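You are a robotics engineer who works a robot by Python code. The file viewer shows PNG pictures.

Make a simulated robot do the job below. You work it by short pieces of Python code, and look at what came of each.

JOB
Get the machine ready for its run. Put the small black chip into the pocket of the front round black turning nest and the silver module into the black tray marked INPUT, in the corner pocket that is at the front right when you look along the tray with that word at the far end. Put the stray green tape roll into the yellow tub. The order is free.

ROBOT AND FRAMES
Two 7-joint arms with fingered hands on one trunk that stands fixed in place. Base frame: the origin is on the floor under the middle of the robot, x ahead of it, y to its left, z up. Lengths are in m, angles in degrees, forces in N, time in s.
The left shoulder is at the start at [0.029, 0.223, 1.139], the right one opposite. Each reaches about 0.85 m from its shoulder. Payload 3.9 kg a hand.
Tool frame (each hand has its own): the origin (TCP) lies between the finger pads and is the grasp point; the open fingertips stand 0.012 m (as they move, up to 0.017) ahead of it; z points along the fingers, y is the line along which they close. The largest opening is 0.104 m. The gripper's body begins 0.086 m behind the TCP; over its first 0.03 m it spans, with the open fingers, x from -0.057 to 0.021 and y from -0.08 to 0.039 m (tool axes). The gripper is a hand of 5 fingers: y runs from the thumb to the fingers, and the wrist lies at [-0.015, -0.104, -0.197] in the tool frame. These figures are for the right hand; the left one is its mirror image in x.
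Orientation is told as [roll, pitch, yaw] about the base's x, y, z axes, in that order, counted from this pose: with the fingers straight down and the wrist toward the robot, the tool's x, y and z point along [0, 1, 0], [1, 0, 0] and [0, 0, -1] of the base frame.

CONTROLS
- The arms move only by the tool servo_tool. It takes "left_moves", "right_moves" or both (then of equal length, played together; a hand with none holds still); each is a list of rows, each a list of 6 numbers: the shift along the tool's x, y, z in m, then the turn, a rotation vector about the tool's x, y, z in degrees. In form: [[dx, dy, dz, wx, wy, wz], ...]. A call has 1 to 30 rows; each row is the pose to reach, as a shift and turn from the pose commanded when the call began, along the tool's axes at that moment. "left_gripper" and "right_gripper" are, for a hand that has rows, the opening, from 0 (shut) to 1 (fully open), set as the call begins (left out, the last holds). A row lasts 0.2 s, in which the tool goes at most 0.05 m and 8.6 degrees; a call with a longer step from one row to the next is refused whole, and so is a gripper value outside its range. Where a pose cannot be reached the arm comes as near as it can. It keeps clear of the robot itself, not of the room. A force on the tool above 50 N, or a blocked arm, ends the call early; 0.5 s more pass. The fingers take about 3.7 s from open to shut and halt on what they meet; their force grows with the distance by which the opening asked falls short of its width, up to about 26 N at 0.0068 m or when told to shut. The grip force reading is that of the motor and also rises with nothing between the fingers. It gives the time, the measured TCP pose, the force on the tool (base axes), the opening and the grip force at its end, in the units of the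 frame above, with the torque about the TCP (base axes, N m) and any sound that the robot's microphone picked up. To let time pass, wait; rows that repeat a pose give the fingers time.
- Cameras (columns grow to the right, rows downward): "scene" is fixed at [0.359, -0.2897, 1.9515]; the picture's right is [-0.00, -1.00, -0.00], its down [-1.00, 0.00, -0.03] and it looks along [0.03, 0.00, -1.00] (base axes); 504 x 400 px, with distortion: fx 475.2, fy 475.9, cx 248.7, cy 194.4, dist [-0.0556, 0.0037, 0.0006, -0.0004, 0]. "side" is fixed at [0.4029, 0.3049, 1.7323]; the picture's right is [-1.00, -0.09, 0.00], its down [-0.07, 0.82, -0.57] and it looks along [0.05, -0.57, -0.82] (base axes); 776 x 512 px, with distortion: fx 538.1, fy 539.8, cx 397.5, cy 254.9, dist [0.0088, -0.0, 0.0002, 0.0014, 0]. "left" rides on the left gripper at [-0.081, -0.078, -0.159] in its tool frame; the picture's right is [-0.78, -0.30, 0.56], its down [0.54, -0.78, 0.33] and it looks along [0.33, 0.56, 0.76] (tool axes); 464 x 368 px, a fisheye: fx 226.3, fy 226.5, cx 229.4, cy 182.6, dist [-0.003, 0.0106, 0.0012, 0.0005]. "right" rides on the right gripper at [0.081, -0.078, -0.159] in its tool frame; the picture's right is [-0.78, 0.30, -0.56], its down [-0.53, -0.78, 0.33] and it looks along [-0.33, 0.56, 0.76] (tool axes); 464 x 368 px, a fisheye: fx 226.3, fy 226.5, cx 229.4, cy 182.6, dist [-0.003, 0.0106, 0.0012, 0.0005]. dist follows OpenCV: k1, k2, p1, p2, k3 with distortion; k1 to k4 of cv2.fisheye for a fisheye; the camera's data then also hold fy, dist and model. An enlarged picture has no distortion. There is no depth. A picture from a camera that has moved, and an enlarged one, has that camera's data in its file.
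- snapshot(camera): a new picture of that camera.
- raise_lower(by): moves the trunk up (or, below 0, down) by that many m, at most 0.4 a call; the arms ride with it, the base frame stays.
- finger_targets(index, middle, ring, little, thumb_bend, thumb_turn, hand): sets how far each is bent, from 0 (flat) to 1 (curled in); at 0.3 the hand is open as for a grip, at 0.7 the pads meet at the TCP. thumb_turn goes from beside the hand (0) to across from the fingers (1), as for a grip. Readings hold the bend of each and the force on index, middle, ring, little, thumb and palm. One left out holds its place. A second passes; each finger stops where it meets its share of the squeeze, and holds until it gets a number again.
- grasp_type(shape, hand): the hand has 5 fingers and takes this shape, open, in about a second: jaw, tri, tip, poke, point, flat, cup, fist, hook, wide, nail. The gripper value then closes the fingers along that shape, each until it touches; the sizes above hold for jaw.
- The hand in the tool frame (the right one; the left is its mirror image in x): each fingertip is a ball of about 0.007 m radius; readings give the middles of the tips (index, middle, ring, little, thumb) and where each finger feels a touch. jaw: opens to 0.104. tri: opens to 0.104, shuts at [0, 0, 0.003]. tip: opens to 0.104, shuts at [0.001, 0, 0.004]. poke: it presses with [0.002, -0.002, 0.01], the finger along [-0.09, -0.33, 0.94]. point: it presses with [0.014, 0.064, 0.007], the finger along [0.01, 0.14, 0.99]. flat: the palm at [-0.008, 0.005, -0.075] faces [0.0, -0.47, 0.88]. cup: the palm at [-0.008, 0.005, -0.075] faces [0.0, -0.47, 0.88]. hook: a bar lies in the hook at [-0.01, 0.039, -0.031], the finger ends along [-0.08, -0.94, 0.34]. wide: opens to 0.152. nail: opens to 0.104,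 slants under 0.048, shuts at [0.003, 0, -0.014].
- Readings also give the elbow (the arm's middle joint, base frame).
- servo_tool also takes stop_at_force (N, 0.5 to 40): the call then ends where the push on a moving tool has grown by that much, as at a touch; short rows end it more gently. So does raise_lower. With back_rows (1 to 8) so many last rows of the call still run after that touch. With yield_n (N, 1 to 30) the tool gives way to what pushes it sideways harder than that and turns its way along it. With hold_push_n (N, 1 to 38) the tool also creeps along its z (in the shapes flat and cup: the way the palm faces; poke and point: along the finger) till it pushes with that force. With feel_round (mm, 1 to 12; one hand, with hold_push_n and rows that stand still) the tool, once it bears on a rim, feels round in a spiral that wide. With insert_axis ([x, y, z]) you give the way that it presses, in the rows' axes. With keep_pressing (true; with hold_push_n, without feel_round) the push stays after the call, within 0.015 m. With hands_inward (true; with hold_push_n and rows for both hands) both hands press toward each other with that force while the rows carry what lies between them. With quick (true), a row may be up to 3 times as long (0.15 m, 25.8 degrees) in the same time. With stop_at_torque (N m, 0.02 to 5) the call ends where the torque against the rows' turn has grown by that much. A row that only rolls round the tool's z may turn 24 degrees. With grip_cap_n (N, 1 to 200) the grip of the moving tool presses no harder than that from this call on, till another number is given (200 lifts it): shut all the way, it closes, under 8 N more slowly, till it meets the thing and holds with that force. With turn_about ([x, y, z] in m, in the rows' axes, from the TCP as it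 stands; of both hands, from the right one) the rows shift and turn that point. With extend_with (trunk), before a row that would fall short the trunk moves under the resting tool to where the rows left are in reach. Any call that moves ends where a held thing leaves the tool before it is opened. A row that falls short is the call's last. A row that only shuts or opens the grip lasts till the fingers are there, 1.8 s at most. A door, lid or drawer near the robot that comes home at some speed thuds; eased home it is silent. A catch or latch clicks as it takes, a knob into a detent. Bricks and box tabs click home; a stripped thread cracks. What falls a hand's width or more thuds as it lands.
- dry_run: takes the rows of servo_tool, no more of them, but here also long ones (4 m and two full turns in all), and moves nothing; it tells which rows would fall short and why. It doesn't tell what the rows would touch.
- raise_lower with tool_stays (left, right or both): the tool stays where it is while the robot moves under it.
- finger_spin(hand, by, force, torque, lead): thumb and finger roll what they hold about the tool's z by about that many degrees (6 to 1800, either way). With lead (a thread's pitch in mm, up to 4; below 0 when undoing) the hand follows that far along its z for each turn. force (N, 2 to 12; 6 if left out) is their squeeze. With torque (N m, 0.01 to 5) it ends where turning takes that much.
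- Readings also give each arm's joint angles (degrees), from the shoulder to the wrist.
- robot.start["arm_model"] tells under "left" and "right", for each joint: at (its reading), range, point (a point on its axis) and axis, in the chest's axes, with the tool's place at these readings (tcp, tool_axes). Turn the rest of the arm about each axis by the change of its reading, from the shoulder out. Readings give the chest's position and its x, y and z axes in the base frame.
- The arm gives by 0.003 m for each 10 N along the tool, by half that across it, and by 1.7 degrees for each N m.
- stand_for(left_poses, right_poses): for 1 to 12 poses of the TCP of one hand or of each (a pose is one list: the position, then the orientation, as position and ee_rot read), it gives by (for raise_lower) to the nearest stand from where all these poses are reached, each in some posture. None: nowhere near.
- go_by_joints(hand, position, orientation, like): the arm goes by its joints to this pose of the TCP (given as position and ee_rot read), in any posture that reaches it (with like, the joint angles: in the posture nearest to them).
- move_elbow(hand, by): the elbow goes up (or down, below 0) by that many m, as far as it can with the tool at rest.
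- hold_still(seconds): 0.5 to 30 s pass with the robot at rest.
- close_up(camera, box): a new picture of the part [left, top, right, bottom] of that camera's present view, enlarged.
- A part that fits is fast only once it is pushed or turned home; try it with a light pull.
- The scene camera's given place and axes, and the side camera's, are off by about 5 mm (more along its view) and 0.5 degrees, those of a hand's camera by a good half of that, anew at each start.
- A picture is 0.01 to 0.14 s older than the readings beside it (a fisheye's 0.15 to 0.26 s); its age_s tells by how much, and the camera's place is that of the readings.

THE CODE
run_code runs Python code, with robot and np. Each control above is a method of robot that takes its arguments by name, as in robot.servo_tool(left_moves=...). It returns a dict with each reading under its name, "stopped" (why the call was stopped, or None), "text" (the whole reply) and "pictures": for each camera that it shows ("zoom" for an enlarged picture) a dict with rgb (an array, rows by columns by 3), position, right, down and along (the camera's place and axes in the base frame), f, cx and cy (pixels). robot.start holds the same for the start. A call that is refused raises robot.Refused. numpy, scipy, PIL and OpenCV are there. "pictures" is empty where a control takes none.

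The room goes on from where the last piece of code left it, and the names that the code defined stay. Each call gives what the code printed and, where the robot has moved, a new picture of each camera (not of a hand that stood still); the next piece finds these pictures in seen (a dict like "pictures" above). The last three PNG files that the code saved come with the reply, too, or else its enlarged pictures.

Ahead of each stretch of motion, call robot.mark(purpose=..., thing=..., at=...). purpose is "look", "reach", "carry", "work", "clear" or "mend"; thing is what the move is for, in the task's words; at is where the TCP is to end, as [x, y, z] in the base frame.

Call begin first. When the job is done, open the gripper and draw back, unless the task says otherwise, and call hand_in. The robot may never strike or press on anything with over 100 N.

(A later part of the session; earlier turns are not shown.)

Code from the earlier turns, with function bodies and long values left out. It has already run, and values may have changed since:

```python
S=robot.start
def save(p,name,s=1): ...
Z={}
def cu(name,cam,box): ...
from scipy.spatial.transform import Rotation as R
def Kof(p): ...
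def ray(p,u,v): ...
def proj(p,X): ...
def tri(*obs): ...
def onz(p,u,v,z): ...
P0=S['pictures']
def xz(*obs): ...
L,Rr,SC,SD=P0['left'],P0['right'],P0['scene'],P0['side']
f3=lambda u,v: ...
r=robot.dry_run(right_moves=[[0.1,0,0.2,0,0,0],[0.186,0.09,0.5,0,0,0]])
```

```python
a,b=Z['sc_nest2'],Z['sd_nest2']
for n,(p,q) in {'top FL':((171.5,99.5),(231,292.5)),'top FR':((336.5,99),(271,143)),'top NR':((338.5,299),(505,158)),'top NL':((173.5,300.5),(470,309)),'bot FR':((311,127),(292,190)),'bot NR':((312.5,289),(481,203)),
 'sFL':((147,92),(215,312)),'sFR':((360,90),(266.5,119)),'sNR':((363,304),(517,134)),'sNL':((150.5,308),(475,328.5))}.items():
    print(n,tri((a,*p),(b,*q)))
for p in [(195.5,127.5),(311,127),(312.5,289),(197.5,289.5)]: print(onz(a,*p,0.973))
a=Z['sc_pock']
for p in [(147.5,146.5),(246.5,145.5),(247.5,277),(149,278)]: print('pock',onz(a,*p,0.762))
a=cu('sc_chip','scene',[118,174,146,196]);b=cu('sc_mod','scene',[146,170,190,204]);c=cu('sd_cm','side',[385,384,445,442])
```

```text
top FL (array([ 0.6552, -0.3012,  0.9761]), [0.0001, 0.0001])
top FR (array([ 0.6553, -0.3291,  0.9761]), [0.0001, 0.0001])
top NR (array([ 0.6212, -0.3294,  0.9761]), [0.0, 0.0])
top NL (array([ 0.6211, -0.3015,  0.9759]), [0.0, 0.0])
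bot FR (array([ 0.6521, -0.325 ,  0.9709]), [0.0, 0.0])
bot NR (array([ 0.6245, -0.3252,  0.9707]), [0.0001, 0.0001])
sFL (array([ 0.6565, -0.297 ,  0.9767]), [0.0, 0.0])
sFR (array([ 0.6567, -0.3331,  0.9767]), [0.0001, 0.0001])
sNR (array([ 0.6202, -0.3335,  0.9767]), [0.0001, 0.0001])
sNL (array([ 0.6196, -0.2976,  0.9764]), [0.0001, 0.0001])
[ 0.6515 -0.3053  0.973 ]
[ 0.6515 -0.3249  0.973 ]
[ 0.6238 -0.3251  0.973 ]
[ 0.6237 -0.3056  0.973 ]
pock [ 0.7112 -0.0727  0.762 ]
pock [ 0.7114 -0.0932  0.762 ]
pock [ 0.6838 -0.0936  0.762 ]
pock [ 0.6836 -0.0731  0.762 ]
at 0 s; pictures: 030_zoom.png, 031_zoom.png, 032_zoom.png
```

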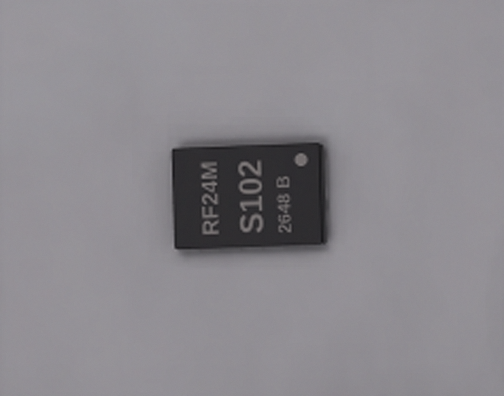

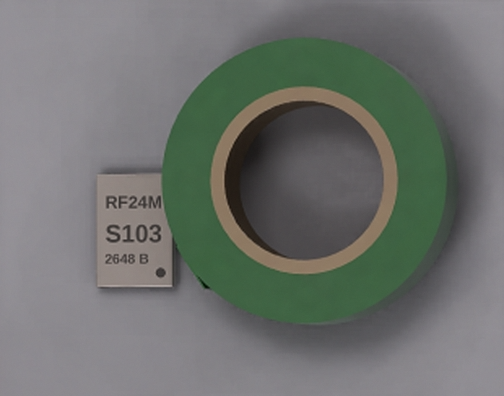

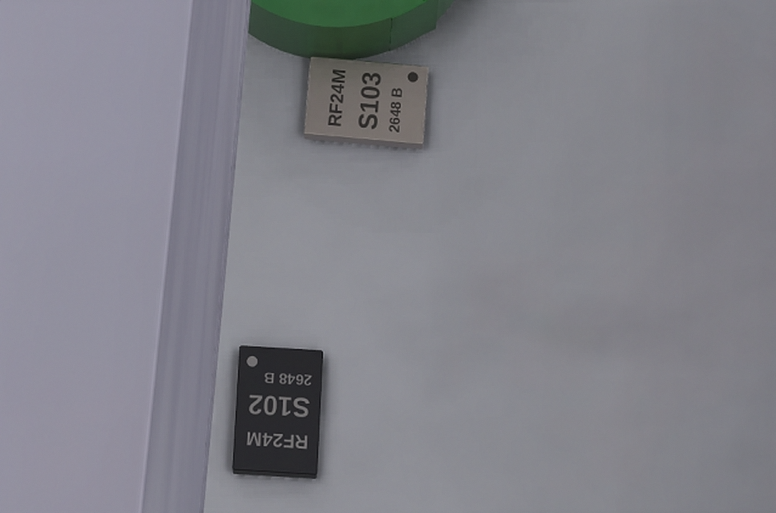

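```python
a,b,c=Z['sc_chip'],Z['sc_mod'],Z['sd_cm']
for p,q in [((171.5,148),(233,471)),((319.5,143.5),(239.5,345.5)),((322.5,243.5),(323.5,350.5)),((174.5,248.5),(318,475))]: print('chip',tri((a,*p),(c,*q)),onz(a,*p,.757))
for p,q in [((96.5,174),(304,134)),((172,173),(310,57)),((173.5,286.5),(429.5,64.5)),((98,287.5),(424,141.5))]: print('mod',tri((b,*p),(c,*q)),onz(b,*p,.757))
for p in [(161,180),(447,180),(304,37),(304,324),(304,180)]: print('tape',onz(b,*p,.7745))
# tub
a,b=Z['sc_tub'],Z['sd_tub']
print('tub rim near-left',tri((a,139,259),(b,434,307)))
for p in [(134,100),(335,100),(240,263)]: print(onz(a,*p,0.975))
print('tub bottom near-left',tri((a,106,260),(b,425,396)))
print('handle screw',tri((Z['sc_nest'],464,219),(Z['sd_nest'],593,67)))
print('rail hole',tri((Z['sc_nest'],105,298),(Z['sd_nest'],601,467)))
# hose: epipolar match between the two hand cameras
hl=[f3(*p) for p in [(1075,510),(1062,470),(1040,420),(1033,370),(1048,330),(1080,300),(1110,268),(1135,228),(1170,205),(1220,188),(1250,175)]]
hr=np.array([f3(*p) for p in [(397,600),(410,570),(430,535),(455,508),(490,495),(525,497),(560,515),(610,537),(660,549),(700,567),(735,605),(775,642)]])
hr=np.array([hr[i]+(hr[i+1]-hr[i])*t for i in range(len(hr)-1) for t in np.linspace(0,1,30)])
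for p in hl:
    c=[tri((L,*p),(Rr,*q)) for q in hr]; c=[x for x in c if 0.74<x[0][2]<1.1]; 
    print(min(c,key=lambda x:x[1][0]))
cu('l_tub','left',[400,10,464,110]);cu('sd_box','side',[290,0,400,200]);cu('sc_box','scene',[340,35,504,115])
```

```text
chip (array([0.4283, 0.0197, 0.7551]), [0.0008, 0.0008]) [0.4274 0.0193 0.757 ]
chip (array([ 0.4291, -0.0055,  0.7557]), [0.0009, 0.0009]) [ 0.4281 -0.0057  0.757 ]
chip (array([ 0.4121, -0.006 ,  0.7555]), [0.0008, 0.0008]) [ 0.4112 -0.0064  0.757 ]
chip (array([0.4112, 0.019 , 0.7554]), [0.0007, 0.0007]) [0.4104 0.0186 0.757 ]
mod (array([ 0.4199, -0.051 ,  0.7556]), [0.0007, 0.0007]) [ 0.4191 -0.0513  0.757 ]
mod (array([ 0.42  , -0.0677,  0.7559]), [0.0006, 0.0006]) [ 0.4193 -0.0679  0.757 ]
mod (array([ 0.3948, -0.0683,  0.7562]), [0.0005, 0.0005]) [ 0.3943 -0.0684  0.757 ]
mod (array([ 0.3947, -0.0516,  0.7559]), [0.0006, 0.0006]) [ 0.3941 -0.0517  0.757 ]
tape [ 0.4169 -0.0688  0.7745]
tape [ 0.4169 -0.131   0.7745]
tape [ 0.4481 -0.0997  0.7745]
tape [ 0.3856 -0.1     0.7745]
tape [ 0.4169 -0.0999  0.7745]
tub rim near-left (array([ 0.3709, -0.6017,  0.9931]), [0.0009, 0.0009])
[ 0.4391 -0.6062  0.975 ]
[ 0.439  -0.6909  0.975 ]
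[ 0.3703 -0.6501  0.975 ]
tub bottom near-left (array([ 0.3709, -0.6007,  0.9523]), [0.001, 0.001])
handle screw (array([ 0.6403, -0.4097,  0.9519]), [0.0005, 0.0005])
rail hole (array([ 0.6103, -0.2533,  0.9361]), [0.0, 0.0])
(array([ 0.4651, -0.2177,  0.8001]), [0.0007, 0.0007])
(array([ 0.4644, -0.2124,  0.8949]), [0.0002, 0.0002])
(array([ 0.488 , -0.2133,  0.9461]), [0.0002, 0.0002])
(array([ 0.5166, -0.2308,  0.9682]), [0.0, 0.0])
(array([ 0.5227, -0.2559,  0.9929]), [0.0003, 0.0003])
(array([ 0.4936, -0.2725,  1.0439]), [0.0, 0.0])
(array([ 0.4614, -0.2793,  1.0998]), [0.0, 0.0])
(array([ 0.5284, -0.3592,  1.0289]), [0.0006, 0.0006])
(array([ 0.565 , -0.4337,  0.9803]), [0.0, 0.0])
(array([ 0.5729, -0.5116,  0.9486]), [0.0, 0.0])
(array([ 0.528 , -0.4975,  1.0057]), [0.0022, 0.0022])
at 0 s; pictures: 033_zoom.png, 034_zoom.png, 035_zoom.png
```

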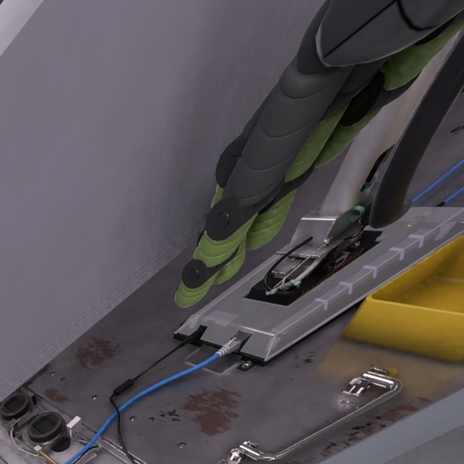

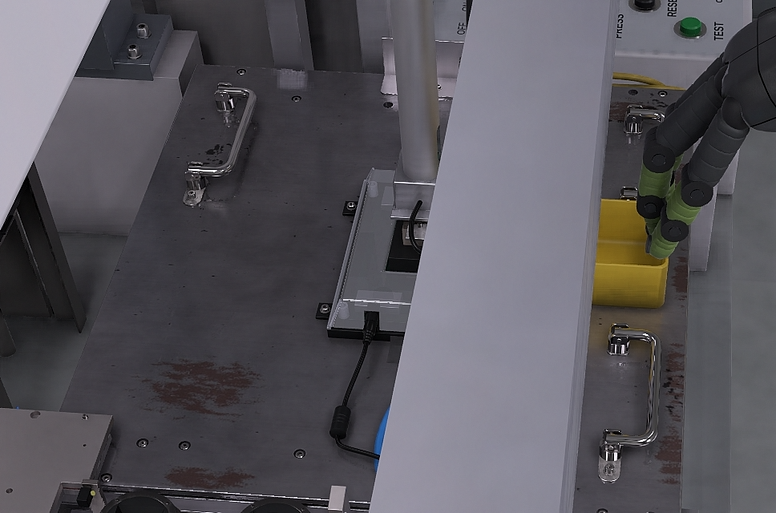

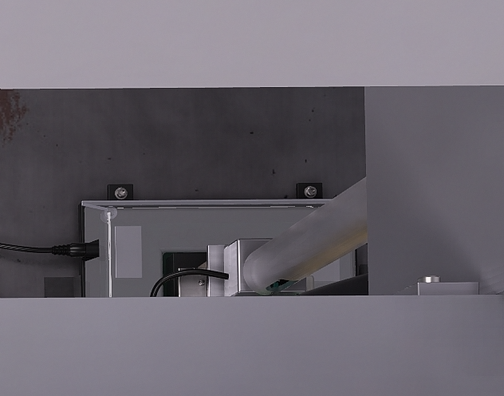

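```python
print('tub far-left rim',onz(Z['l_tub'],367,298,.993),onz(Z['l_hose'],392,222,.993),'foot',onz(Z['l_tub'],343,336,.952))
print('hose',xz((SC,315,104.5),(Rr,*f3(690,562))))
from scipy.optimize import least_squares
AM=S['arm_model']
B0=np.array([[0,1,0],[1,0,0],[0,0,-1.]]).T
def Rtool(rpy): return R.from_euler('xyz',rpy,degrees=True).as_matrix()@B0
def fk(hand,q,chest):
    m=AM[hand];Rm=np.eye(3);t=np.zeros(3);pts=[]
    for i in range(7):
        p=np.array(m['point'][i]);a=np.array(m['axis'][i]);a=a/np.linalg.norm(a)
        pts.append(Rm@p+t)
        Ri=R.from_rotvec(a*np.radians(q[i]-m['at'][i])).as_matrix()
        t=t+Rm@(p-Ri@p);Rm=Rm@Ri
    cp,ca=np.array(chest[0]),np.array(chest[1]).T
    return cp+ca@(Rm@np.array(m['tcp'])+t),ca@Rm@np.array(m['tool_axes']).T,np.array([cp+ca@p for p in pts])
def chest_of(r): return (r['chest position'],r['chest axes'])
def ik(hand,pos,rpy,q0,chest,w=0.002):
    rg=np.array(AM[hand]['range']);Rt=Rtool(rpy);q0=np.clip(q0,rg[:,0]+.01,rg[:,1]-.01)
    def f(q):
        p,Rm,_=fk(hand,q,chest)
        return np.r_[(p-pos)*100,R.from_matrix(Rm@Rt.T).as_rotvec()*20,w*(q-q0)]
    s=least_squares(f,q0,bounds=(rg[:,0],rg[:,1]));return s.x,np.linalg.norm(s.fun[:6])
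C0=chest_of(S)
p,Rm,pts=fk('right',S['right_joint angles'],C0);print(p,Rm.round(2),pts.round(3))
def sim(hand,wps,q,chest,n=6):
    for a,b in zip(wps[:-1],wps[1:]):
        for t in np.linspace(0,1,n+1)[1:]:
            x=np.array(a)*(1-t)+np.array(b)*t
            q,e=ik(hand,x[:3],x[3:],q,chest)
            if t==1 or e>.05: print(x.round(3),q.round(0),round(e,2),'elbow',fk(hand,q,chest)[2][3].round(3))
    return q
q=sim('right',[[.328,-.287,1.27,0,0,0],[.335,-.28,1.15,0,0,0],[.41,-.2,1.05,0,0,0],[.417,-.1,.98,0,0,0],[.417,-.1,.765,0,0,0],[.417,-.1,1.02,0,0,0],[.417,-.3,1.03,0,0,0],[.43,-.64,1.03,0,0,0],[.43,-.64,.965,0,0,0],[.43,-.64,1.03,0,0,0],[.42,-.15,1.02,0,0,30],[.42,0.,.85,0,0,90],[.42,0.,.75,0,0,90]],np.array(S['right_joint angles']),C0)
q=sim('right',[[.42,0.,.75,0,0,90],[.42,0.,.85,0,0,90],[.44,-.12,1.0,0,0,20],[.638,-.314,1.0,0,0,0],[.638,-.314,.97,0,0,0]],q,C0)
```

```text
tub far-left rim [ 0.4831 -0.6051  0.993 ] [ 0.4888 -0.6126  0.993 ] foot [ 0.4793 -0.6031  0.952 ]
    [0.359  1.9515] -77.5
    [0.2505 1.4298] -54.8
hose (array([0.577, 0.968]), array([-0., -0.]))
[ 0.32954113 -0.28455392  1.27125701] [[ 0.  1.  0.]
 [ 1. -0.  0.]
 [ 0.  0. -1.]] [[ 0.029 -0.153  1.139]
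 [ 0.029 -0.222  1.139]
 [ 0.018 -0.299  1.199]
 [ 0.005 -0.472  1.351]
 [ 0.077 -0.425  1.399]
 [ 0.225 -0.3    1.468]
 [ 0.258 -0.3    1.425]]
[ 0.335 -0.28   1.15   0.     0.     0.   ] [  15.  119.   25.  131.  -72.   70. -129.] 0.0 elbow [ 0.016 -0.505  1.306]
[ 0.41 -0.2   1.05  0.    0.    0.  ] [ -16.  139.   31.  131.  -93.   48. -101.] 0.0 elbow [ 0.132 -0.429  1.372]
[ 0.417 -0.1    0.98   0.     0.     0.   ] [ -49.  147.   58.  130. -112.   66.  -79.] 0.0 elbow [ 0.262 -0.387  1.302]
[ 0.417 -0.1    0.872  0.     0.     0.   ] [ -66.  147.   53.  129. -133.   66.  -70.] 0.8 elbow [ 0.3   -0.388  1.226]
[ 0.417 -0.1    0.837  0.     0.     0.   ] [ -66.  147.   46.  128. -140.   58.  -65.] 2.27 elbow [ 0.299 -0.389  1.223]
[ 0.417 -0.1    0.801  0.     0.     0.   ] [ -66.  147.   40.  127. -146.   52.  -61.] 4.03 elbow [ 0.299 -0.39   1.222]
[ 0.417 -0.1    0.765  0.     0.     0.   ] [ -66.  147.   34.  125. -152.   45.  -57.] 6.08 elbow [ 0.299 -0.391  1.22 ]
[ 0.417 -0.1    0.808  0.     0.     0.   ] [ -66.  147.   41.  127. -145.   53.  -62.] 3.68 elbow [ 0.299 -0.39   1.222]
[ 0.417 -0.1    0.85   0.     0.     0.   ] [ -66.  147.   49.  129. -137.   61.  -67.] 1.69 elbow [ 0.3   -0.388  1.224]
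[ 0.417 -0.1    0.893  0.     0.     0.   ] [ -66.  147.   57.  129. -130.   69.  -72.] 0.11 elbow [ 0.3   -0.387  1.227]
[ 0.417 -0.1    1.02   0.     0.     0.   ] [ -50.  143.   68.  128. -105.   73.  -86.] 0.0 elbow [ 0.256 -0.403  1.293]
[ 0.417 -0.3    1.03   0.     0.     0.   ] [ -43.  104.   62.  128. -103.   71. -126.] 0.0 elbow [ 0.107 -0.536  1.198]
[ 0.426 -0.527  1.03   0.     0.     0.   ] [ -66.   87.   87.  100.  -94.   70. -172.] 0.48 elbow [ 0.031 -0.551  1.139]
[ 0.428 -0.583  1.03   0.     0.     0.   ] [ -66.   87.   86.   94.  -97.   69. -172.] 2.95 elbow [ 0.031 -0.551  1.138]
[ 0.43 -0.64  1.03  0.    0.    0.  ] [ -66.   87.   86.   89. -101.   67. -172.] 5.38 elbow [ 0.032 -0.551  1.138]
[ 0.43  -0.64   1.019  0.     0.     0.   ] [ -66.   87.   84.   89. -101.   65. -172.] 5.31 elbow [ 0.03  -0.551  1.137]
[ 0.43  -0.64   1.008  0.     0.     0.   ] [ -66.   86.   82.   89. -101.   64. -172.] 5.24 elbow [ 0.028 -0.551  1.136]
[ 0.43  -0.64   0.998  0.     0.     0.   ] [ -66.   86.   80.   89. -101.   62. -172.] 5.17 elbow [ 0.027 -0.551  1.134]
[ 0.43  -0.64   0.987  0.     0.     0.   ] [ -66.   86.   78.   90. -101.   60. -172.] 5.1 elbow [ 0.026 -0.551  1.133]
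[ 0.43  -0.64   0.976  0.     0.     0.   ] [ -66.   85.   76.   90. -101.   58. -172.] 5.02 elbow [ 0.025 -0.551  1.132]
[ 0.43  -0.64   0.965  0.     0.     0.   ] [ -66.   85.   75.   90. -102.   56. -172.] 4.95 elbow [ 0.024 -0.55   1.131]
[ 0.43  -0.64   0.976  0.     0.     0.   ] [ -66.   85.   76.   90. -101.   58. -172.] 5.02 elbow [ 0.025 -0.551  1.132]
[ 0.43  -0.64   0.987  0.     0.     0.   ] [ -66.   86.   78.   90. -101.   60. -172.] 5.1 elbow [ 0.026 -0.551  1.133]
[ 0.43  -0.64   0.998  0.     0.     0.   ] [ -66.   86.   80.   89. -101.   62. -172.] 5.17 elbow [ 0.027 -0.551  1.134]
[ 0.43  -0.64   1.008  0.     0.     0.   ] [ -66.   86.   82.   89. -101.   64. -172.] 5.24 elbow [ 0.028 -0.551  1.136]
[ 0.43  -0.64   1.019  0.     0.     0.   ] [ -66.   87.   84.   89. -101.   65. -172.] 5.31 elbow [ 0.03  -0.551  1.137]
[ 0.43 -0.64  1.03  0.    0.    0.  ] [ -66.   87.   86.   89. -101.   67. -172.] 5.38 elbow [ 0.032 -0.551  1.138]
[ 0.428 -0.558  1.028  0.     0.     5.   ] [ -66.   87.   86.   98.  -96.   69. -172.] 3.36 elbow [ 0.031 -0.551  1.138]
[ 0.427 -0.477  1.027  0.     0.    10.   ] [ -66.   88.   86.  106.  -92.   69. -172.] 1.28 elbow [ 0.038 -0.55   1.141]
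[ 0.42 -0.15  1.02  0.    0.   30.  ] [ -66.  122.   83.  127. -100.   64. -136.] 0.0 elbow [ 0.209 -0.49   1.203]
[ 4.20e-01 -5.00e-02  9.07e-01  0.00e+00  0.00e+00  7.00e+01] [ -66.  142.   58.  116.  -90.   30. -172.] 0.71 elbow [ 0.287 -0.409  1.222]
[ 4.20e-01 -2.50e-02  8.78e-01  0.00e+00  0.00e+00  8.00e+01] [ -66.  147.   53.  116.  -96.   21. -172.] 2.59 elbow [ 0.3   -0.388  1.225]
[ 0.42  0.    0.85  0.    0.   90.  ] [ -66.  147.   48.  118. -105.   12. -172.] 5.87 elbow [ 0.3   -0.389  1.224]
[ 0.42   0.     0.833  0.     0.    90.   ] [ -66.  147.   45.  118. -107.   10. -172.] 6.42 elbow [ 0.299 -0.389  1.223]
[ 0.42   0.     0.817  0.     0.    90.   ] [ -66.  147.   43.  118. -108.    8. -172.] 7.1 elbow [ 0.299 -0.389  1.223]
[ 0.42  0.    0.8   0.    0.   90.  ] [ -66.  147.   41.  117. -109.    6. -172.] 7.89 elbow [ 0.299 -0.39   1.222]
[ 0.42   0.     0.783  0.     0.    90.   ] [ -66.  147.   39.  117. -110.    4. -172.] 8.79 elbow [ 0.299 -0.39   1.222]
[ 0.42   0.     0.767  0.     0.    90.   ] [ -66.  147.   37.  117. -111.    2. -172.] 9.77 elbow [ 0.299 -0.391  1.221]
[ 0.42  0.    0.75  0.    0.   90.  ] [ -66.  147.   36.  117. -112.    1. -172.] 10.81 elbow [ 0.299 -0.391  1.221]
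[ 0.42   0.     0.767  0.     0.    90.   ] [ -66.  147.   37.  117. -111.    2. -172.] 9.77 elbow [ 0.299 -0.391  1.221]
[ 0.42   0.     0.783  0.     0.    90.   ] [ -66.  147.   39.  117. -110.    4. -172.] 8.79 elbow [ 0.299 -0.39   1.222]
[ 0.42  0.    0.8   0.    0.   90.  ] [ -66.  147.   41.  117. -109.    6. -172.] 7.89 elbow [ 0.299 -0.39   1.222]
[ 0.42   0.     0.817  0.     0.    90.   ] [ -66.  147.   43.  118. -108.    8. -172.] 7.1 elbow [ 0.299 -0.389  1.223]
[ 0.42   0.     0.833  0.     0.    90.   ] [ -66.  147.   45.  118. -107.   10. -172.] 6.42 elbow [ 0.299 -0.389  1.223]
[ 0.42  0.    0.85  0.    0.   90.  ] [ -66.  147.   48.  118. -105.   12. -172.] 5.87 elbow [ 0.3   -0.389  1.224]
[ 4.2300e-01 -2.0000e-02  8.7500e-01  0.0000e+00  0.0000e+00  7.8333e+01] [ -66.  147.   52.  115.  -95.   20. -172.] 2.58 elbow [ 0.3   -0.388  1.225]
[ 0.44 -0.12  1.    0.    0.   20.  ] [ -47.  137.   57.  125. -105.   52. -112.] 0.0 elbow [ 0.231 -0.435  1.287]
[ 0.638 -0.314  1.     0.     0.     0.   ] [ -59.  136.   55.   77.  -88.   48. -146.] 0.0 elbow [ 0.254 -0.439  1.241]
[ 0.638 -0.314  0.97   0.     0.     0.   ] [ -62.  136.   54.   78.  -90.   44. -143.] 0.0 elbow [ 0.258 -0.439  1.23 ]
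at 0 s; pictures: none, as the robot has not moved
```

```python
np.set_printoptions(suppress=True,linewidth=160)
def swivel(hand,pts):
    s,e,w=pts[1],pts[3],pts[5];u=(w-s)/np.linalg.norm(w-s)
    dn=np.array([0,0,-1.]);dn=dn-u*(dn@u);dn/=np.linalg.norm(dn);out=np.cross(u,dn)*(1 if hand=='left' else -1)
    return np.degrees(np.arctan2((e-s)@out,(e-s)@dn))
def iks(hand,pose,sw,q0,chest,w=0.0005):
    rg=np.array(AM[hand]['range']);Rt=Rtool(pose[3:]);q0=np.clip(q0,rg[:,0]+.01,rg[:,1]-.01)
    def f(q):
        p,Rm,pts=fk(hand,q,chest)
        return np.r_[(p-pose[:3])*100,R.from_matrix(Rm@Rt.T).as_rotvec()*20,0.02*(swivel(hand,pts)-sw),w*(q-q0)]
    s=least_squares(f,q0,bounds=(rg[:,0],rg[:,1]));return s.x,np.linalg.norm(s.fun[:6])
qR0=np.array(S['right_joint angles']);qL0=np.array(S['left_joint angles'])
print(swivel('right',fk('right',qR0,C0)[2]),swivel('left',fk('left',qL0,C0)[2]))
for pose in ([.328,-.287,1.27,0,0,0],[.335,-.28,1.12,0,0,0],[.417,-.1,.98,0,0,0],[.417,-.1,.765,0,0,0],[.43,-.64,.965,0,0,0],[.42,0,.75,0,0,90],[.638,-.314,.97,0,0,0]):
    print(pose);q=np.array([30,60,0,120,-70,80,-100.])
    for sw in (40,60,80,100,120):
        q,e=iks('right',np.array(pose),sw,q,C0);pts=fk('right',q,C0)[2]
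        print('   ',sw,round(swivel('right',pts)),q.round(0),round(e,2),pts[3].round(3))
from scipy.spatial.transform import Slerp
def rows_to(start,poses):
    R0=Rtool(start[3:]);p0=np.array(start[:3]);out=[]
    for x in poses:
        out.append([float(v) for v in np.r_[R0.T@(np.array(x[:3])-p0),np.degrees(R.from_matrix(R0.T@Rtool(x[3:])).as_rotvec())]])
    return out
st=S['right_position']+S['right_ee_rot']
print(robot.dry_run(right_moves=rows_to(st,[[.335,-.28,1.15,0,0,0],[.41,-.2,1.05,0,0,0],[.417,-.1,.98,0,0,0],[.417,-.1,.765,0,0,0],[.417,-.1,1.02,0,0,0],[.417,-.3,1.03,0,0,0],[.43,-.64,1.03,0,0,0],[.43,-.64,.965,0,0,0],[.43,-.64,1.03,0,0,0],[.42,-.15,1.02,0,0,30],[.42,0.,.85,0,0,90],[.42,0.,.75,0,0,90]]))['text'])
```

```text
103.11026222621982 106.31505966979601
[0.328, -0.287, 1.27, 0, 0, 0]
    40 59 [ 132.   62.  -64.  111.  -79.  115. -128.] 0.04 [ 0.156 -0.504  1.251]
    60 60 [ 134.   63.  -66.  111.  -78.  114. -128.] 0.0 [ 0.152 -0.505  1.253]
    80 80 [ 169.   63. -110.  111.  -69.   98. -133.] 0.0 [ 0.078 -0.506  1.297]
    100 81 [ 170.   63. -111.  111.  -69.   97. -134.] 0.04 [ 0.076 -0.505  1.299]
    120 81 [ 170.   63. -111.  111.  -69.   97. -134.] 0.08 [ 0.076 -0.505  1.299]
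[0.335, -0.28, 1.12, 0, 0, 0]
    40 53 [  78.   65.  -24.  135.  -93.  115. -123.] 0.03 [ 0.175 -0.516  1.116]
    60 60 [  86.   70.  -34.  135.  -91.  109. -122.] 0.0 [ 0.153 -0.527  1.138]
    80 80 [ 146.   78. -102.  135.  -85.   90. -123.] 0.0 [ 0.087 -0.538  1.207]
    100 87 [ 170.   75. -128.  135.  -83.   83. -123.] 0.03 [ 0.065 -0.535  1.234]
    120 87 [ 170.   75. -128.  135.  -83.   83. -123.] 0.07 [ 0.066 -0.534  1.235]
[0.417, -0.1, 0.98, 0, 0, 0]
    40 59 [  67.   30.  -53.  130. -136.  115. -110.] 0.05 [ 0.295 -0.374  1.019]
    60 60 [  68.   31.  -54.  130. -135.  114. -109.] 0.0 [ 0.296 -0.376  1.025]
    80 80 [  87.   38.  -75.  130. -124.  100.  -97.] 0.0 [ 0.297 -0.411  1.114]
    100 100 [ 110.   39.  -99.  130. -117.   84.  -87.] 0.0 [ 0.286 -0.415  1.209]
    120 120 [ 130.   33. -121.  130. -112.   67.  -79.] 0.0 [ 0.263 -0.389  1.298]
[0.417, -0.1, 0.765, 0, 0, 0]
    40 63 [  46.   36.  -71.  120. -164.   86. -107.] 0.11 [ 0.217 -0.402  0.938]
    60 64 [  46.   37.  -72.  120. -164.   86. -106.] 0.02 [ 0.22  -0.403  0.942]
    80 80 [  63.   39.  -91.  120. -159.   82.  -92.] 0.0 [ 0.259 -0.411  1.   ]
    100 100 [  83.   35. -114.  120. -153.   74.  -76.] 0.0 [ 0.302 -0.395  1.078]
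    120 120 [  99.   26. -134.  120. -150.   66.  -59.] 0.0 [ 0.331 -0.35   1.152]
[0.43, -0.64, 0.965, 0, 0, 0]
    40 85 [ -66.   85.   75.   90. -102.   57. -172.] 4.95 [ 0.024 -0.55   1.131]
    60 85 [ -66.   85.   75.   90. -102.   57. -172.] 4.95 [ 0.024 -0.55   1.131]
    80 85 [ -66.   85.   75.   90. -102.   56. -172.] 4.95 [ 0.024 -0.55   1.131]
    100 85 [ -66.   85.   75.   90. -102.   56. -172.] 4.95 [ 0.024 -0.55   1.131]
    120 85 [ -66.   85.   75.   90. -102.   56. -172.] 4.95 [ 0.024 -0.55   1.131]
[0.42, 0, 0.75, 0, 0, 90]
    40 142 [ 106.   10. -147.   93. -164.  -12. -108.] 0.25 [ 0.351 -0.268  1.188]
    60 142 [ 106.   10. -147.   93. -164.  -12. -107.] 0.25 [ 0.351 -0.268  1.188]
    80 142 [ 106.   10. -147.   93. -164.  -12. -107.] 0.25 [ 0.351 -0.268  1.188]
    100 142 [ 106.   10. -147.   93. -164.  -12. -107.] 0.25 [ 0.351 -0.268  1.188]
    120 142 [ 106.   10. -147.   93. -164.  -12. -107.] 0.25 [ 0.351 -0.268  1.188]
[0.638, -0.314, 0.97, 0, 0, 0]
    40 40 [  64.   33.  -27.   78. -141.   87. -165.] 0.0 [ 0.28  -0.395  1.015]
    60 60 [  73.   43.  -49.   78. -127.   78. -156.] 0.0 [ 0.269 -0.434  1.063]
    80 80 [  89.   48.  -76.   78. -114.   66. -149.] 0.0 [ 0.261 -0.454  1.122]
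    100 100 [ 107.   48. -106.   78. -101.   54. -145.] 0.0 [ 0.258 -0.453  1.185]
    120 120 [ 122.   42. -132.   78.  -86.   41. -144.] 0.0 [ 0.259 -0.432  1.244]
right hand would fall short: row 4, 5, 7, 8, 9, 10, 11, 12 (row 4: joint 1, 2 at its end (1 is at the shoulder); short by 0.134 m and 0.0 degrees; another posture of the arm reaches the last pose; with extend_with the robot looks for a place from which the rows are in reach)
right fingertips at the last pose, as now bent (base frame): [[0.415, 0.059, 0.747], [0.432, 0.06, 0.746], [0.449, 0.06, 0.75], [0.464, 0.058, 0.769], [0.421, -0.058, 0.749]]
at 0 s; pictures: scene, side
```

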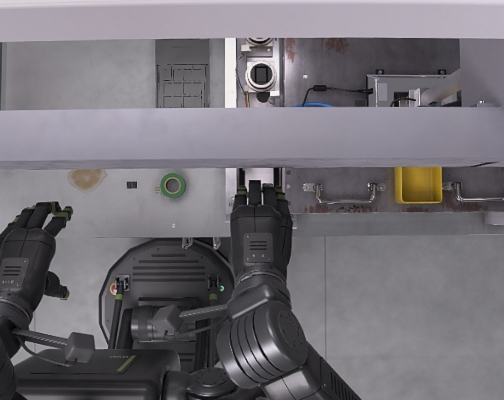

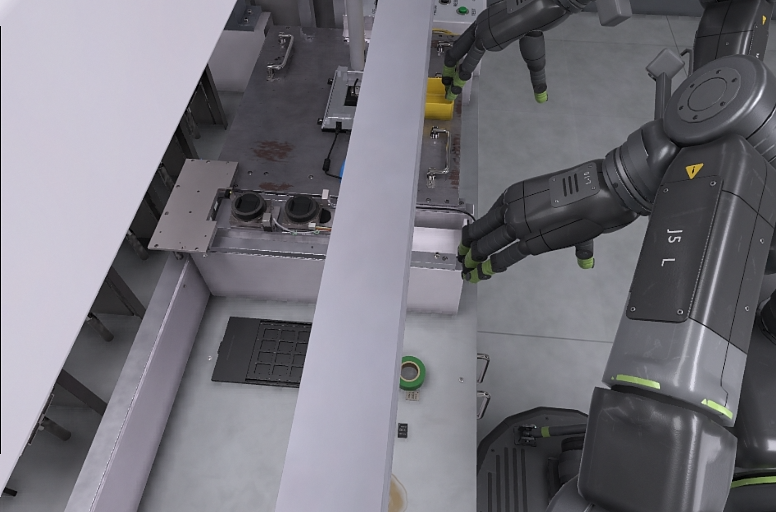

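```python
def scan(hand,pose,chest,q0,sws=(40,60,80,100,120,140)):
    print(pose);q=np.array(q0,float)
    for sw in sws:
        q,e=iks(hand,np.array(pose),sw,q,chest);pts=fk(hand,q,chest)[2]
        print('   ',sw,round(swivel(hand,pts)),q.round(0),round(e,2),pts[3].round(3))
qr=[70,45,-60,110,-120,80,-130]
for pose in ([.428,-.643,.965,0,0,0],[.428,-.643,.965,0,0,-20],[.428,-.643,1.02,0,0,-20],[.417,-.1,.765,0,0,0],[.417,-.1,.765,0,0,-20],[.417,-.1,.765,0,0,20]): scan('right',pose,C0,qr)
for tgt,sw in (([.40,-.13,1.0,0,0,0],85),([.39,-.15,1.03,0,0,0],85),([.36,-.2,1.05,0,0,0],80)):
    q1,e=iks('right',np.array(tgt),sw,np.array(qr,float),C0);print(tgt,q1.round(1),e)
    for t in np.linspace(0,1,11):
        p,Rm,pts=fk('right',qR0+(q1-qR0)*t,C0);print('  ',p.round(3),'tips',(p+Rm@[0,.074,0]).round(3),'knuckle',(p+Rm@[0,.06,-.06]).round(3),'cam',(p+Rm@[.081,-.078,-.159]).round(3),'elb',pts[3].round(3))
```

```text
40 101 [  31.  100.  -35.   90.  -92.   44. -172.] 4.78 [ 0.022 -0.547  1.189]
    60 103 [  29.  101.  -34.   90.  -91.   44. -172.] 4.78 [ 0.022 -0.546  1.193]
    80 104 [  27.  102.  -33.   90.  -91.   43. -172.] 4.77 [ 0.023 -0.546  1.196]
    100 105 [  25.  102.  -32.   90.  -90.   42. -172.] 4.77 [ 0.024 -0.545  1.2  ]
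    120 106 [  24.  103.  -31.   90.  -90.   41. -172.] 4.77 [ 0.024 -0.544  1.204]
    140 107 [  22.  103.  -30.   90.  -89.   40. -172.] 4.78 [ 0.025 -0.543  1.207]
[0.428, -0.643, 0.965, 0, 0, -20]
    40 63 [   5.   75.   22.   84. -113.   74. -172.] 0.14 [ 0.049 -0.541  1.063]
    60 65 [   3.   76.   22.   84. -112.   72. -172.] 0.03 [ 0.047 -0.542  1.069]
    80 80 [ -28.   85.   41.   84. -102.   63. -169.] 0.0 [ 0.034 -0.55   1.117]
    100 85 [ -66.   87.   75.   84.  -99.   59. -168.] 0.01 [ 0.031 -0.551  1.134]
    120 85 [ -66.   87.   75.   83.  -99.   59. -168.] 0.02 [ 0.031 -0.551  1.134]
    140 85 [ -66.   87.   75.   83.  -99.   59. -168.] 0.04 [ 0.032 -0.551  1.134]
[0.428, -0.643, 1.02, 0, 0, -20]
    40 73 [ 170.   94. -147.   82. -102.   71. -170.] 0.1 [ 0.043 -0.55   1.126]
    60 74 [ 169.   93. -147.   82. -102.   71. -170.] 0.04 [ 0.044 -0.55   1.127]
    80 78 [ 106.   92.  -87.   82.  -99.   68. -170.] 0.0 [ 0.04  -0.55   1.142]
    100 100 [  17.  104.  -15.   82.  -83.   53. -169.] 0.0 [ 0.032 -0.542  1.213]
    120 114 [   8.  112.  -18.   82.  -71.   44. -172.] 0.05 [ 0.039 -0.528  1.258]
    140 117 [   7.  114.  -19.   82.  -69.   42. -172.] 0.18 [ 0.041 -0.525  1.267]
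[0.417, -0.1, 0.765, 0, 0, 0]
    40 63 [  46.   36.  -71.  120. -164.   86. -107.] 0.1 [ 0.217 -0.402  0.938]
    60 64 [  46.   37.  -72.  120. -164.   86. -106.] 0.02 [ 0.22  -0.403  0.942]
    80 80 [  63.   39.  -91.  120. -159.   82.  -92.] 0.0 [ 0.259 -0.411  1.   ]
    100 100 [  83.   35. -114.  120. -153.   74.  -76.] 0.0 [ 0.302 -0.395  1.078]
    120 120 [  99.   26. -134.  120. -150.   66.  -59.] 0.0 [ 0.331 -0.35   1.152]
    140 138 [ 109.   14. -147.  120. -149.   57.  -43.] 0.0 [ 0.343 -0.291  1.207]
[0.417, -0.1, 0.765, 0, 0, -20]
    40 65 [  51.   31.  -78.  117. -164.  101.  -85.] 0.06 [ 0.247 -0.373  0.945]
    60 65 [  52.   31.  -78.  117. -164.  101.  -85.] 0.01 [ 0.248 -0.374  0.946]
    80 80 [  66.   32.  -94.  117. -155.   96.  -73.] 0.0 [ 0.284 -0.377  1.001]
    100 100 [  84.   28. -115.  117. -145.   87.  -57.] 0.0 [ 0.322 -0.358  1.079]
    120 120 [  99.   19. -132.  117. -138.   76.  -43.] 0.0 [ 0.345 -0.312  1.152]
    140 140 [ 110.    6. -146.  117. -133.   64.  -30.] 0.0 [ 0.348 -0.246  1.212]
[0.417, -0.1, 0.765, 0, 0, 20]
    40 40 [  23.   29.  -41.  120. -162.   80. -150.] 0.0 [ 0.138 -0.369  0.866]
    60 60 [  38.   39.  -60.  120. -157.   73. -133.] 0.0 [ 0.186 -0.417  0.926]
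    80 80 [  59.   44.  -86.  120. -154.   66. -115.] 0.0 [ 0.235 -0.437  1.   ]
    100 100 [  82.   42. -113.  120. -154.   58.  -97.] 0.0 [ 0.279 -0.426  1.078]
    120 120 [  99.   32. -134.  120. -157.   51.  -77.] 0.0 [ 0.314 -0.386  1.152]
    140 135 [ 108.   23. -147.  120. -161.   46.  -60.] 0.0 [ 0.33  -0.338  1.2  ]
[0.4, -0.13, 1.0, 0, 0, 0] [  95.4   45.8  -78.3  134.2 -117.5   96.2  -95.7] 4.9127707155240654e-05
   [ 0.33  -0.285  1.271] tips [ 0.404 -0.285  1.271] knuckle [ 0.39  -0.285  1.331] cam [ 0.252 -0.204  1.43 ] elb [ 0.005 -0.472  1.351]
   [ 0.33  -0.34   1.241] tips [ 0.403 -0.351  1.241] knuckle [ 0.389 -0.355  1.3  ] cam [ 0.265 -0.264  1.409] elb [-0.01  -0.502  1.307]
   [ 0.333 -0.374  1.2  ] tips [ 0.404 -0.393  1.196] knuckle [ 0.391 -0.401  1.256] cam [ 0.28  -0.308  1.376] elb [-0.011 -0.525  1.26 ]
   [ 0.341 -0.385  1.155] tips [ 0.41  -0.408  1.146] knuckle [ 0.399 -0.421  1.205] cam [ 0.298 -0.331  1.337] elb [ 0.001 -0.541  1.214]
   [ 0.354 -0.375  1.111] tips [ 0.423 -0.399  1.098] knuckle [ 0.413 -0.414  1.157] cam [ 0.32  -0.331  1.297] elb [ 0.025 -0.549  1.172]
   [ 0.37  -0.347  1.073] tips [ 0.438 -0.369  1.058] knuckle [ 0.431 -0.387  1.116] cam [ 0.341 -0.309  1.262] elb [ 0.06  -0.549  1.139]
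   [ 0.385 -0.306  1.045] tips [ 0.454 -0.326  1.028] knuckle [ 0.448 -0.343  1.087] cam [ 0.358 -0.268  1.234] elb [ 0.102 -0.542  1.116]
   [ 0.396 -0.259  1.025] tips [ 0.466 -0.274  1.009] knuckle [ 0.461 -0.29   1.069] cam [ 0.365 -0.215  1.212] elb [ 0.148 -0.527  1.105]
   [ 0.401 -0.211  1.013] tips [ 0.474 -0.221  1.   ] knuckle [ 0.468 -0.233  1.06 ] cam [ 0.361 -0.157  1.195] elb [ 0.194 -0.505  1.108]
   [ 0.402 -0.166  1.005] tips [ 0.476 -0.172  0.998] knuckle [ 0.467 -0.178  1.058] cam [ 0.346 -0.099  1.179] elb [ 0.236 -0.477  1.123]
   [ 0.4  -0.13  1.  ] tips [ 0.474 -0.13   1.   ] knuckle [ 0.46 -0.13  1.06] cam [ 0.322 -0.049  1.159] elb [ 0.272 -0.443  1.15 ]
[0.39, -0.15, 1.03, 0, 0, 0] [ 100.1   49.9  -76.   135.4 -110.8   96.5  -98.1] 4.3847279624194434e-05
   [ 0.33  -0.285  1.271] tips [ 0.404 -0.285  1.271] knuckle [ 0.39  -0.285  1.331] cam [ 0.252 -0.204  1.43 ] elb [ 0.005 -0.472  1.351]
   [ 0.327 -0.337  1.245] tips [ 0.4   -0.348  1.244] knuckle [ 0.386 -0.352  1.304] cam [ 0.261 -0.261  1.411] elb [-0.012 -0.5    1.309]
   [ 0.327 -0.369  1.208] tips [ 0.399 -0.387  1.204] knuckle [ 0.385 -0.395  1.264] cam [ 0.272 -0.303  1.382] elb [-0.015 -0.523  1.264]
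   [ 0.333 -0.38   1.167] tips [ 0.403 -0.402  1.16 ] knuckle [ 0.391 -0.414  1.219] cam [ 0.287 -0.326  1.348] elb [-0.005 -0.539  1.219]
   [ 0.345 -0.371  1.127] tips [ 0.414 -0.394  1.117] knuckle [ 0.403 -0.409  1.175] cam [ 0.305 -0.327  1.313] elb [ 0.017 -0.548  1.179]
   [ 0.359 -0.345  1.094] tips [ 0.428 -0.367  1.081] knuckle [ 0.42  -0.384  1.139] cam [ 0.324 -0.308  1.282] elb [ 0.05  -0.55   1.147]
   [ 0.373 -0.308  1.069] tips [ 0.443 -0.326  1.054] knuckle [ 0.436 -0.344  1.113] cam [ 0.339 -0.272  1.257] elb [ 0.09  -0.545  1.126]
   [ 0.383 -0.265  1.052] tips [ 0.455 -0.279  1.038] knuckle [ 0.449 -0.295  1.097] cam [ 0.347 -0.224  1.239] elb [ 0.134 -0.533  1.118]
   [ 0.389 -0.222  1.041] tips [ 0.462 -0.231  1.03 ] knuckle [ 0.455 -0.243  1.09 ] cam [ 0.344 -0.17   1.223] elb [ 0.179 -0.514  1.123]
   [ 0.391 -0.182  1.034] tips [ 0.465 -0.187  1.028] knuckle [ 0.455 -0.193  1.088] cam [ 0.332 -0.116  1.208] elb [ 0.219 -0.49   1.14 ]
   [ 0.39 -0.15  1.03] tips [ 0.464 -0.15   1.03 ] knuckle [ 0.45 -0.15  1.09] cam [ 0.312 -0.069  1.189] elb [ 0.253 -0.461  1.169]
[0.36, -0.2, 1.05, 0, 0, 0] [  98.6   61.2  -67.   140.7 -103.9   97.8 -104.6] 4.403892713459325e-05
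   [ 0.33  -0.285  1.271] tips [ 0.404 -0.285  1.271] knuckle [ 0.39  -0.285  1.331] cam [ 0.252 -0.204  1.43 ] elb [ 0.005 -0.472  1.351]
   [ 0.323 -0.331  1.247] tips [ 0.396 -0.341  1.246] knuckle [ 0.382 -0.343  1.306] cam [ 0.255 -0.252  1.412] elb [-0.013 -0.497  1.314]
   [ 0.318 -0.361  1.215] tips [ 0.39  -0.377  1.212] knuckle [ 0.377 -0.383  1.272] cam [ 0.26  -0.288  1.386] elb [-0.02  -0.517  1.275]
   [ 0.319 -0.374  1.179] tips [ 0.39  -0.394  1.174] knuckle [ 0.377 -0.402  1.234] cam [ 0.269 -0.309  1.356] elb [-0.016 -0.533  1.235]
   [ 0.324 -0.371  1.144] tips [ 0.395 -0.391  1.136] knuckle [ 0.383 -0.403  1.196] cam [ 0.279 -0.314  1.325] elb [-0.001 -0.544  1.198]
   [ 0.333 -0.354  1.114] tips [ 0.403 -0.374  1.104] knuckle [ 0.393 -0.387  1.163] cam [ 0.291 -0.303  1.297] elb [ 0.023 -0.549  1.168]
   [ 0.342 -0.327  1.09 ] tips [ 0.414 -0.344  1.079] knuckle [ 0.405 -0.358  1.139] cam [ 0.301 -0.278  1.274] elb [ 0.055 -0.55   1.145]
   [ 0.351 -0.295  1.073] tips [ 0.423 -0.308  1.062] knuckle [ 0.415 -0.321  1.122] cam [ 0.307 -0.243  1.255] elb [ 0.092 -0.545  1.133]
   [ 0.357 -0.26   1.061] tips [ 0.43  -0.27   1.053] knuckle [ 0.421 -0.279  1.113] cam [ 0.306 -0.202  1.239] elb [ 0.131 -0.535  1.132]
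   [ 0.36  -0.228  1.054] tips [ 0.433 -0.233  1.049] knuckle [ 0.423 -0.238  1.11 ] cam [ 0.297 -0.159  1.225] elb [ 0.168 -0.52   1.141]
   [ 0.36 -0.2   1.05] tips [ 0.434 -0.2    1.05 ] knuckle [ 0.42 -0.2   1.11] cam [ 0.282 -0.119  1.209] elb [ 0.202 -0.501  1.161]
at 0 s; pictures: none, as the robot has not moved
```

```python
scan('right',[.419,.006,.745,0,0,2],C0,qr)
scan('right',[.638,-.315,.968,0,0,-90],C0,[80,20,-80,50,-70,100,-45],sws=(0,20,40,60,80,100,120,140,160))
scan('right',[.428,-.643,.965,0,0,-30],C0,qr)
scan('right',[.428,-.643,1.02,0,0,-30],C0,qr)
scan('right',[.428,-.643,.965,0,0,-40],C0,qr)
ql=[70,30,-70,100,130,-90,110]
scan('left',[.407,-.06,.745,0,0,0],C0,ql)
for hand,poses in [('right',[[0.638,-0.315,0.968,0,0,-90]]),('right',[[0.698,-0.083,0.755,0,0,-90]]),('right',[[0.638,-0.315,0.968,0,0,0]]),('left',[[0.638,-0.315,0.968,0,0,0]])]:
    r=robot.stand_for(**{hand+'_poses':poses}); print(hand,poses,r['text'])
for x in (.6,.64,.66,.68,.70,.72,.74,.76,.78):
    print(x,robot.stand_for(left_poses=[[x,-0.083,0.755,0,0,0]])['text'],robot.stand_for(right_poses=[[x,-0.083,0.755,0,0,0]])['text'])
```

```text
[0.419, 0.006, 0.745, 0, 0, 2]
    40 65 [  55.   20.  -85.  107. -164.   88.  -97.] 0.08 [ 0.276 -0.313  0.942]
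    60 65 [  55.   20.  -85.  107. -164.   88.  -96.] 0.02 [ 0.277 -0.313  0.943]
    80 80 [  67.   19.  -99.  107. -157.   84.  -85.] 0.0 [ 0.31  -0.311  0.994]
    100 100 [  83.   15. -116.  107. -148.   76.  -70.] 0.0 [ 0.343 -0.287  1.068]
    120 120 [  96.    6. -131.  107. -142.   67.  -55.] 0.0 [ 0.357 -0.241  1.137]
    140 140 [ 106.   -5. -144.  107. -138.   56.  -41.] 0.0 [ 0.35  -0.18   1.193]
[0.638, -0.315, 0.968, 0, 0, -90]
    0 51 [  83.   15.  -50.   44. -164.  115.  -85.] 0.41 [ 0.346 -0.295  1.09 ]
    20 53 [  83.   16.  -52.   45. -162.  115.  -84.] 0.33 [ 0.345 -0.298  1.092]
    40 58 [  84.   17.  -56.   46. -157.  115.  -82.] 0.13 [ 0.344 -0.305  1.097]
    60 60 [  85.   18.  -58.   47. -155.  115.  -80.] 0.0 [ 0.344 -0.308  1.1  ]
    80 80 [  92.   21.  -79.   47. -134.  110.  -73.] 0.0 [ 0.342 -0.321  1.134]
    100 100 [ 100.   21. -101.   47. -114.  103.  -68.] 0.0 [ 0.341 -0.321  1.171]
    120 120 [ 108.   18. -122.   47.  -95.   95.  -66.] 0.0 [ 0.339 -0.308  1.206]
    140 140 [ 114.   13. -142.   47.  -77.   87.  -67.] 0.0 [ 0.337 -0.285  1.234]
    160 145 [ 115.   11. -147.   47.  -72.   85.  -68.] 0.01 [ 0.337 -0.277  1.24 ]
[0.428, -0.643, 0.965, 0, 0, -30]
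    40 40 [  21.   61.   24.   87. -135.   89. -170.] 0.0 [ 0.093 -0.512  0.998]
    60 60 [   9.   73.   20.   87. -122.   78. -161.] 0.0 [ 0.056 -0.537  1.051]
    80 80 [ -24.   85.   37.   87. -110.   65. -154.] 0.0 [ 0.035 -0.55   1.116]
    100 85 [ -66.   87.   75.   87. -107.   62. -153.] 0.01 [ 0.033 -0.551  1.135]
    120 85 [ -66.   87.   75.   87. -107.   62. -153.] 0.02 [ 0.033 -0.551  1.135]
    140 85 [ -66.   87.   75.   87. -107.   62. -153.] 0.03 [ 0.033 -0.551  1.135]
[0.428, -0.643, 1.02, 0, 0, -30]
    40 75 [ 169.   93. -147.   85. -109.   73. -157.] 0.1 [ 0.044 -0.55   1.128]
    60 75 [ 168.   93. -147.   85. -109.   73. -157.] 0.04 [ 0.044 -0.55   1.13 ]
    80 78 [ 117.   91.  -98.   85. -107.   71. -156.] 0.0 [ 0.042 -0.55   1.141]
    100 100 [  16.  104.  -14.   85.  -92.   56. -153.] 0.0 [ 0.033 -0.542  1.214]
    120 120 [   5.  116.  -19.   85.  -77.   42. -155.] 0.0 [ 0.045 -0.519  1.278]
    140 140 [  -4.  128.  -26.   85.  -54.   29. -165.] 0.0 [ 0.075 -0.485  1.33 ]
[0.428, -0.643, 0.965, 0, 0, -40]
    40 40 [  23.   60.   21.   89. -142.   92. -160.] 0.0 [ 0.099 -0.509  0.994]
    60 60 [  12.   72.   16.   89. -129.   82. -149.] 0.0 [ 0.062 -0.536  1.049]
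    80 80 [ -12.   85.   26.   89. -117.   70. -141.] 0.0 [ 0.041 -0.55   1.116]
    100 86 [ -66.   88.   75.   89. -114.   66. -139.] 0.01 [ 0.039 -0.55   1.137]
    120 86 [ -66.   88.   75.   89. -114.   66. -139.] 0.02 [ 0.039 -0.55   1.137]
    140 86 [ -66.   88.   75.   89. -114.   66. -139.] 0.03 [ 0.039 -0.55   1.137]
[0.407, -0.06, 0.745, 0, 0, 0]
    40 40 [ 39.   6. -70. 101.   0. -95.  70.] 0.0 [0.224 0.24  0.876]
    60 60 [ 54.   9. -85. 101.  14. -93.  86.] 0.0 [0.28  0.257 0.93 ]
    80 80 [  69.    8. -101.  101.   26.  -88.  101.] 0.0 [0.324 0.252 0.997]
    100 100 [  83.    4. -116.  101.   36.  -79.  115.] 0.0 [0.35  0.227 1.068]
    120 120 [  95.   -4. -129.  101.   45.  -69.  128.] 0.0 [0.355 0.183 1.135]
    140 140 [ 106.  -15. -141.  101.   51.  -57.  140.] 0.0 [0.339 0.127 1.189]
right [[0.638, -0.315, 0.968, 0, 0, -90]] by: -0.2
right [[0.698, -0.083, 0.755, 0, 0, -90]] by: None
right [[0.638, -0.315, 0.968, 0, 0, 0]] by: -0.1
left [[0.638, -0.315, 0.968, 0, 0, 0]] by: None
0.6 by: -0.2 by: -0.1
0.64 by: -0.2 by: -0.1
0.66 by: -0.2 by: -0.2
0.68 by: -0.2 by: -0.2
0.7 by: -0.2 by: -0.2
0.72 by: -0.2 by: -0.2
0.74 by: -0.2 by: -0.2
0.76 by: None by: -0.2
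0.78 by: None by: -0.2
at 0 s; pictures: scene, side
```

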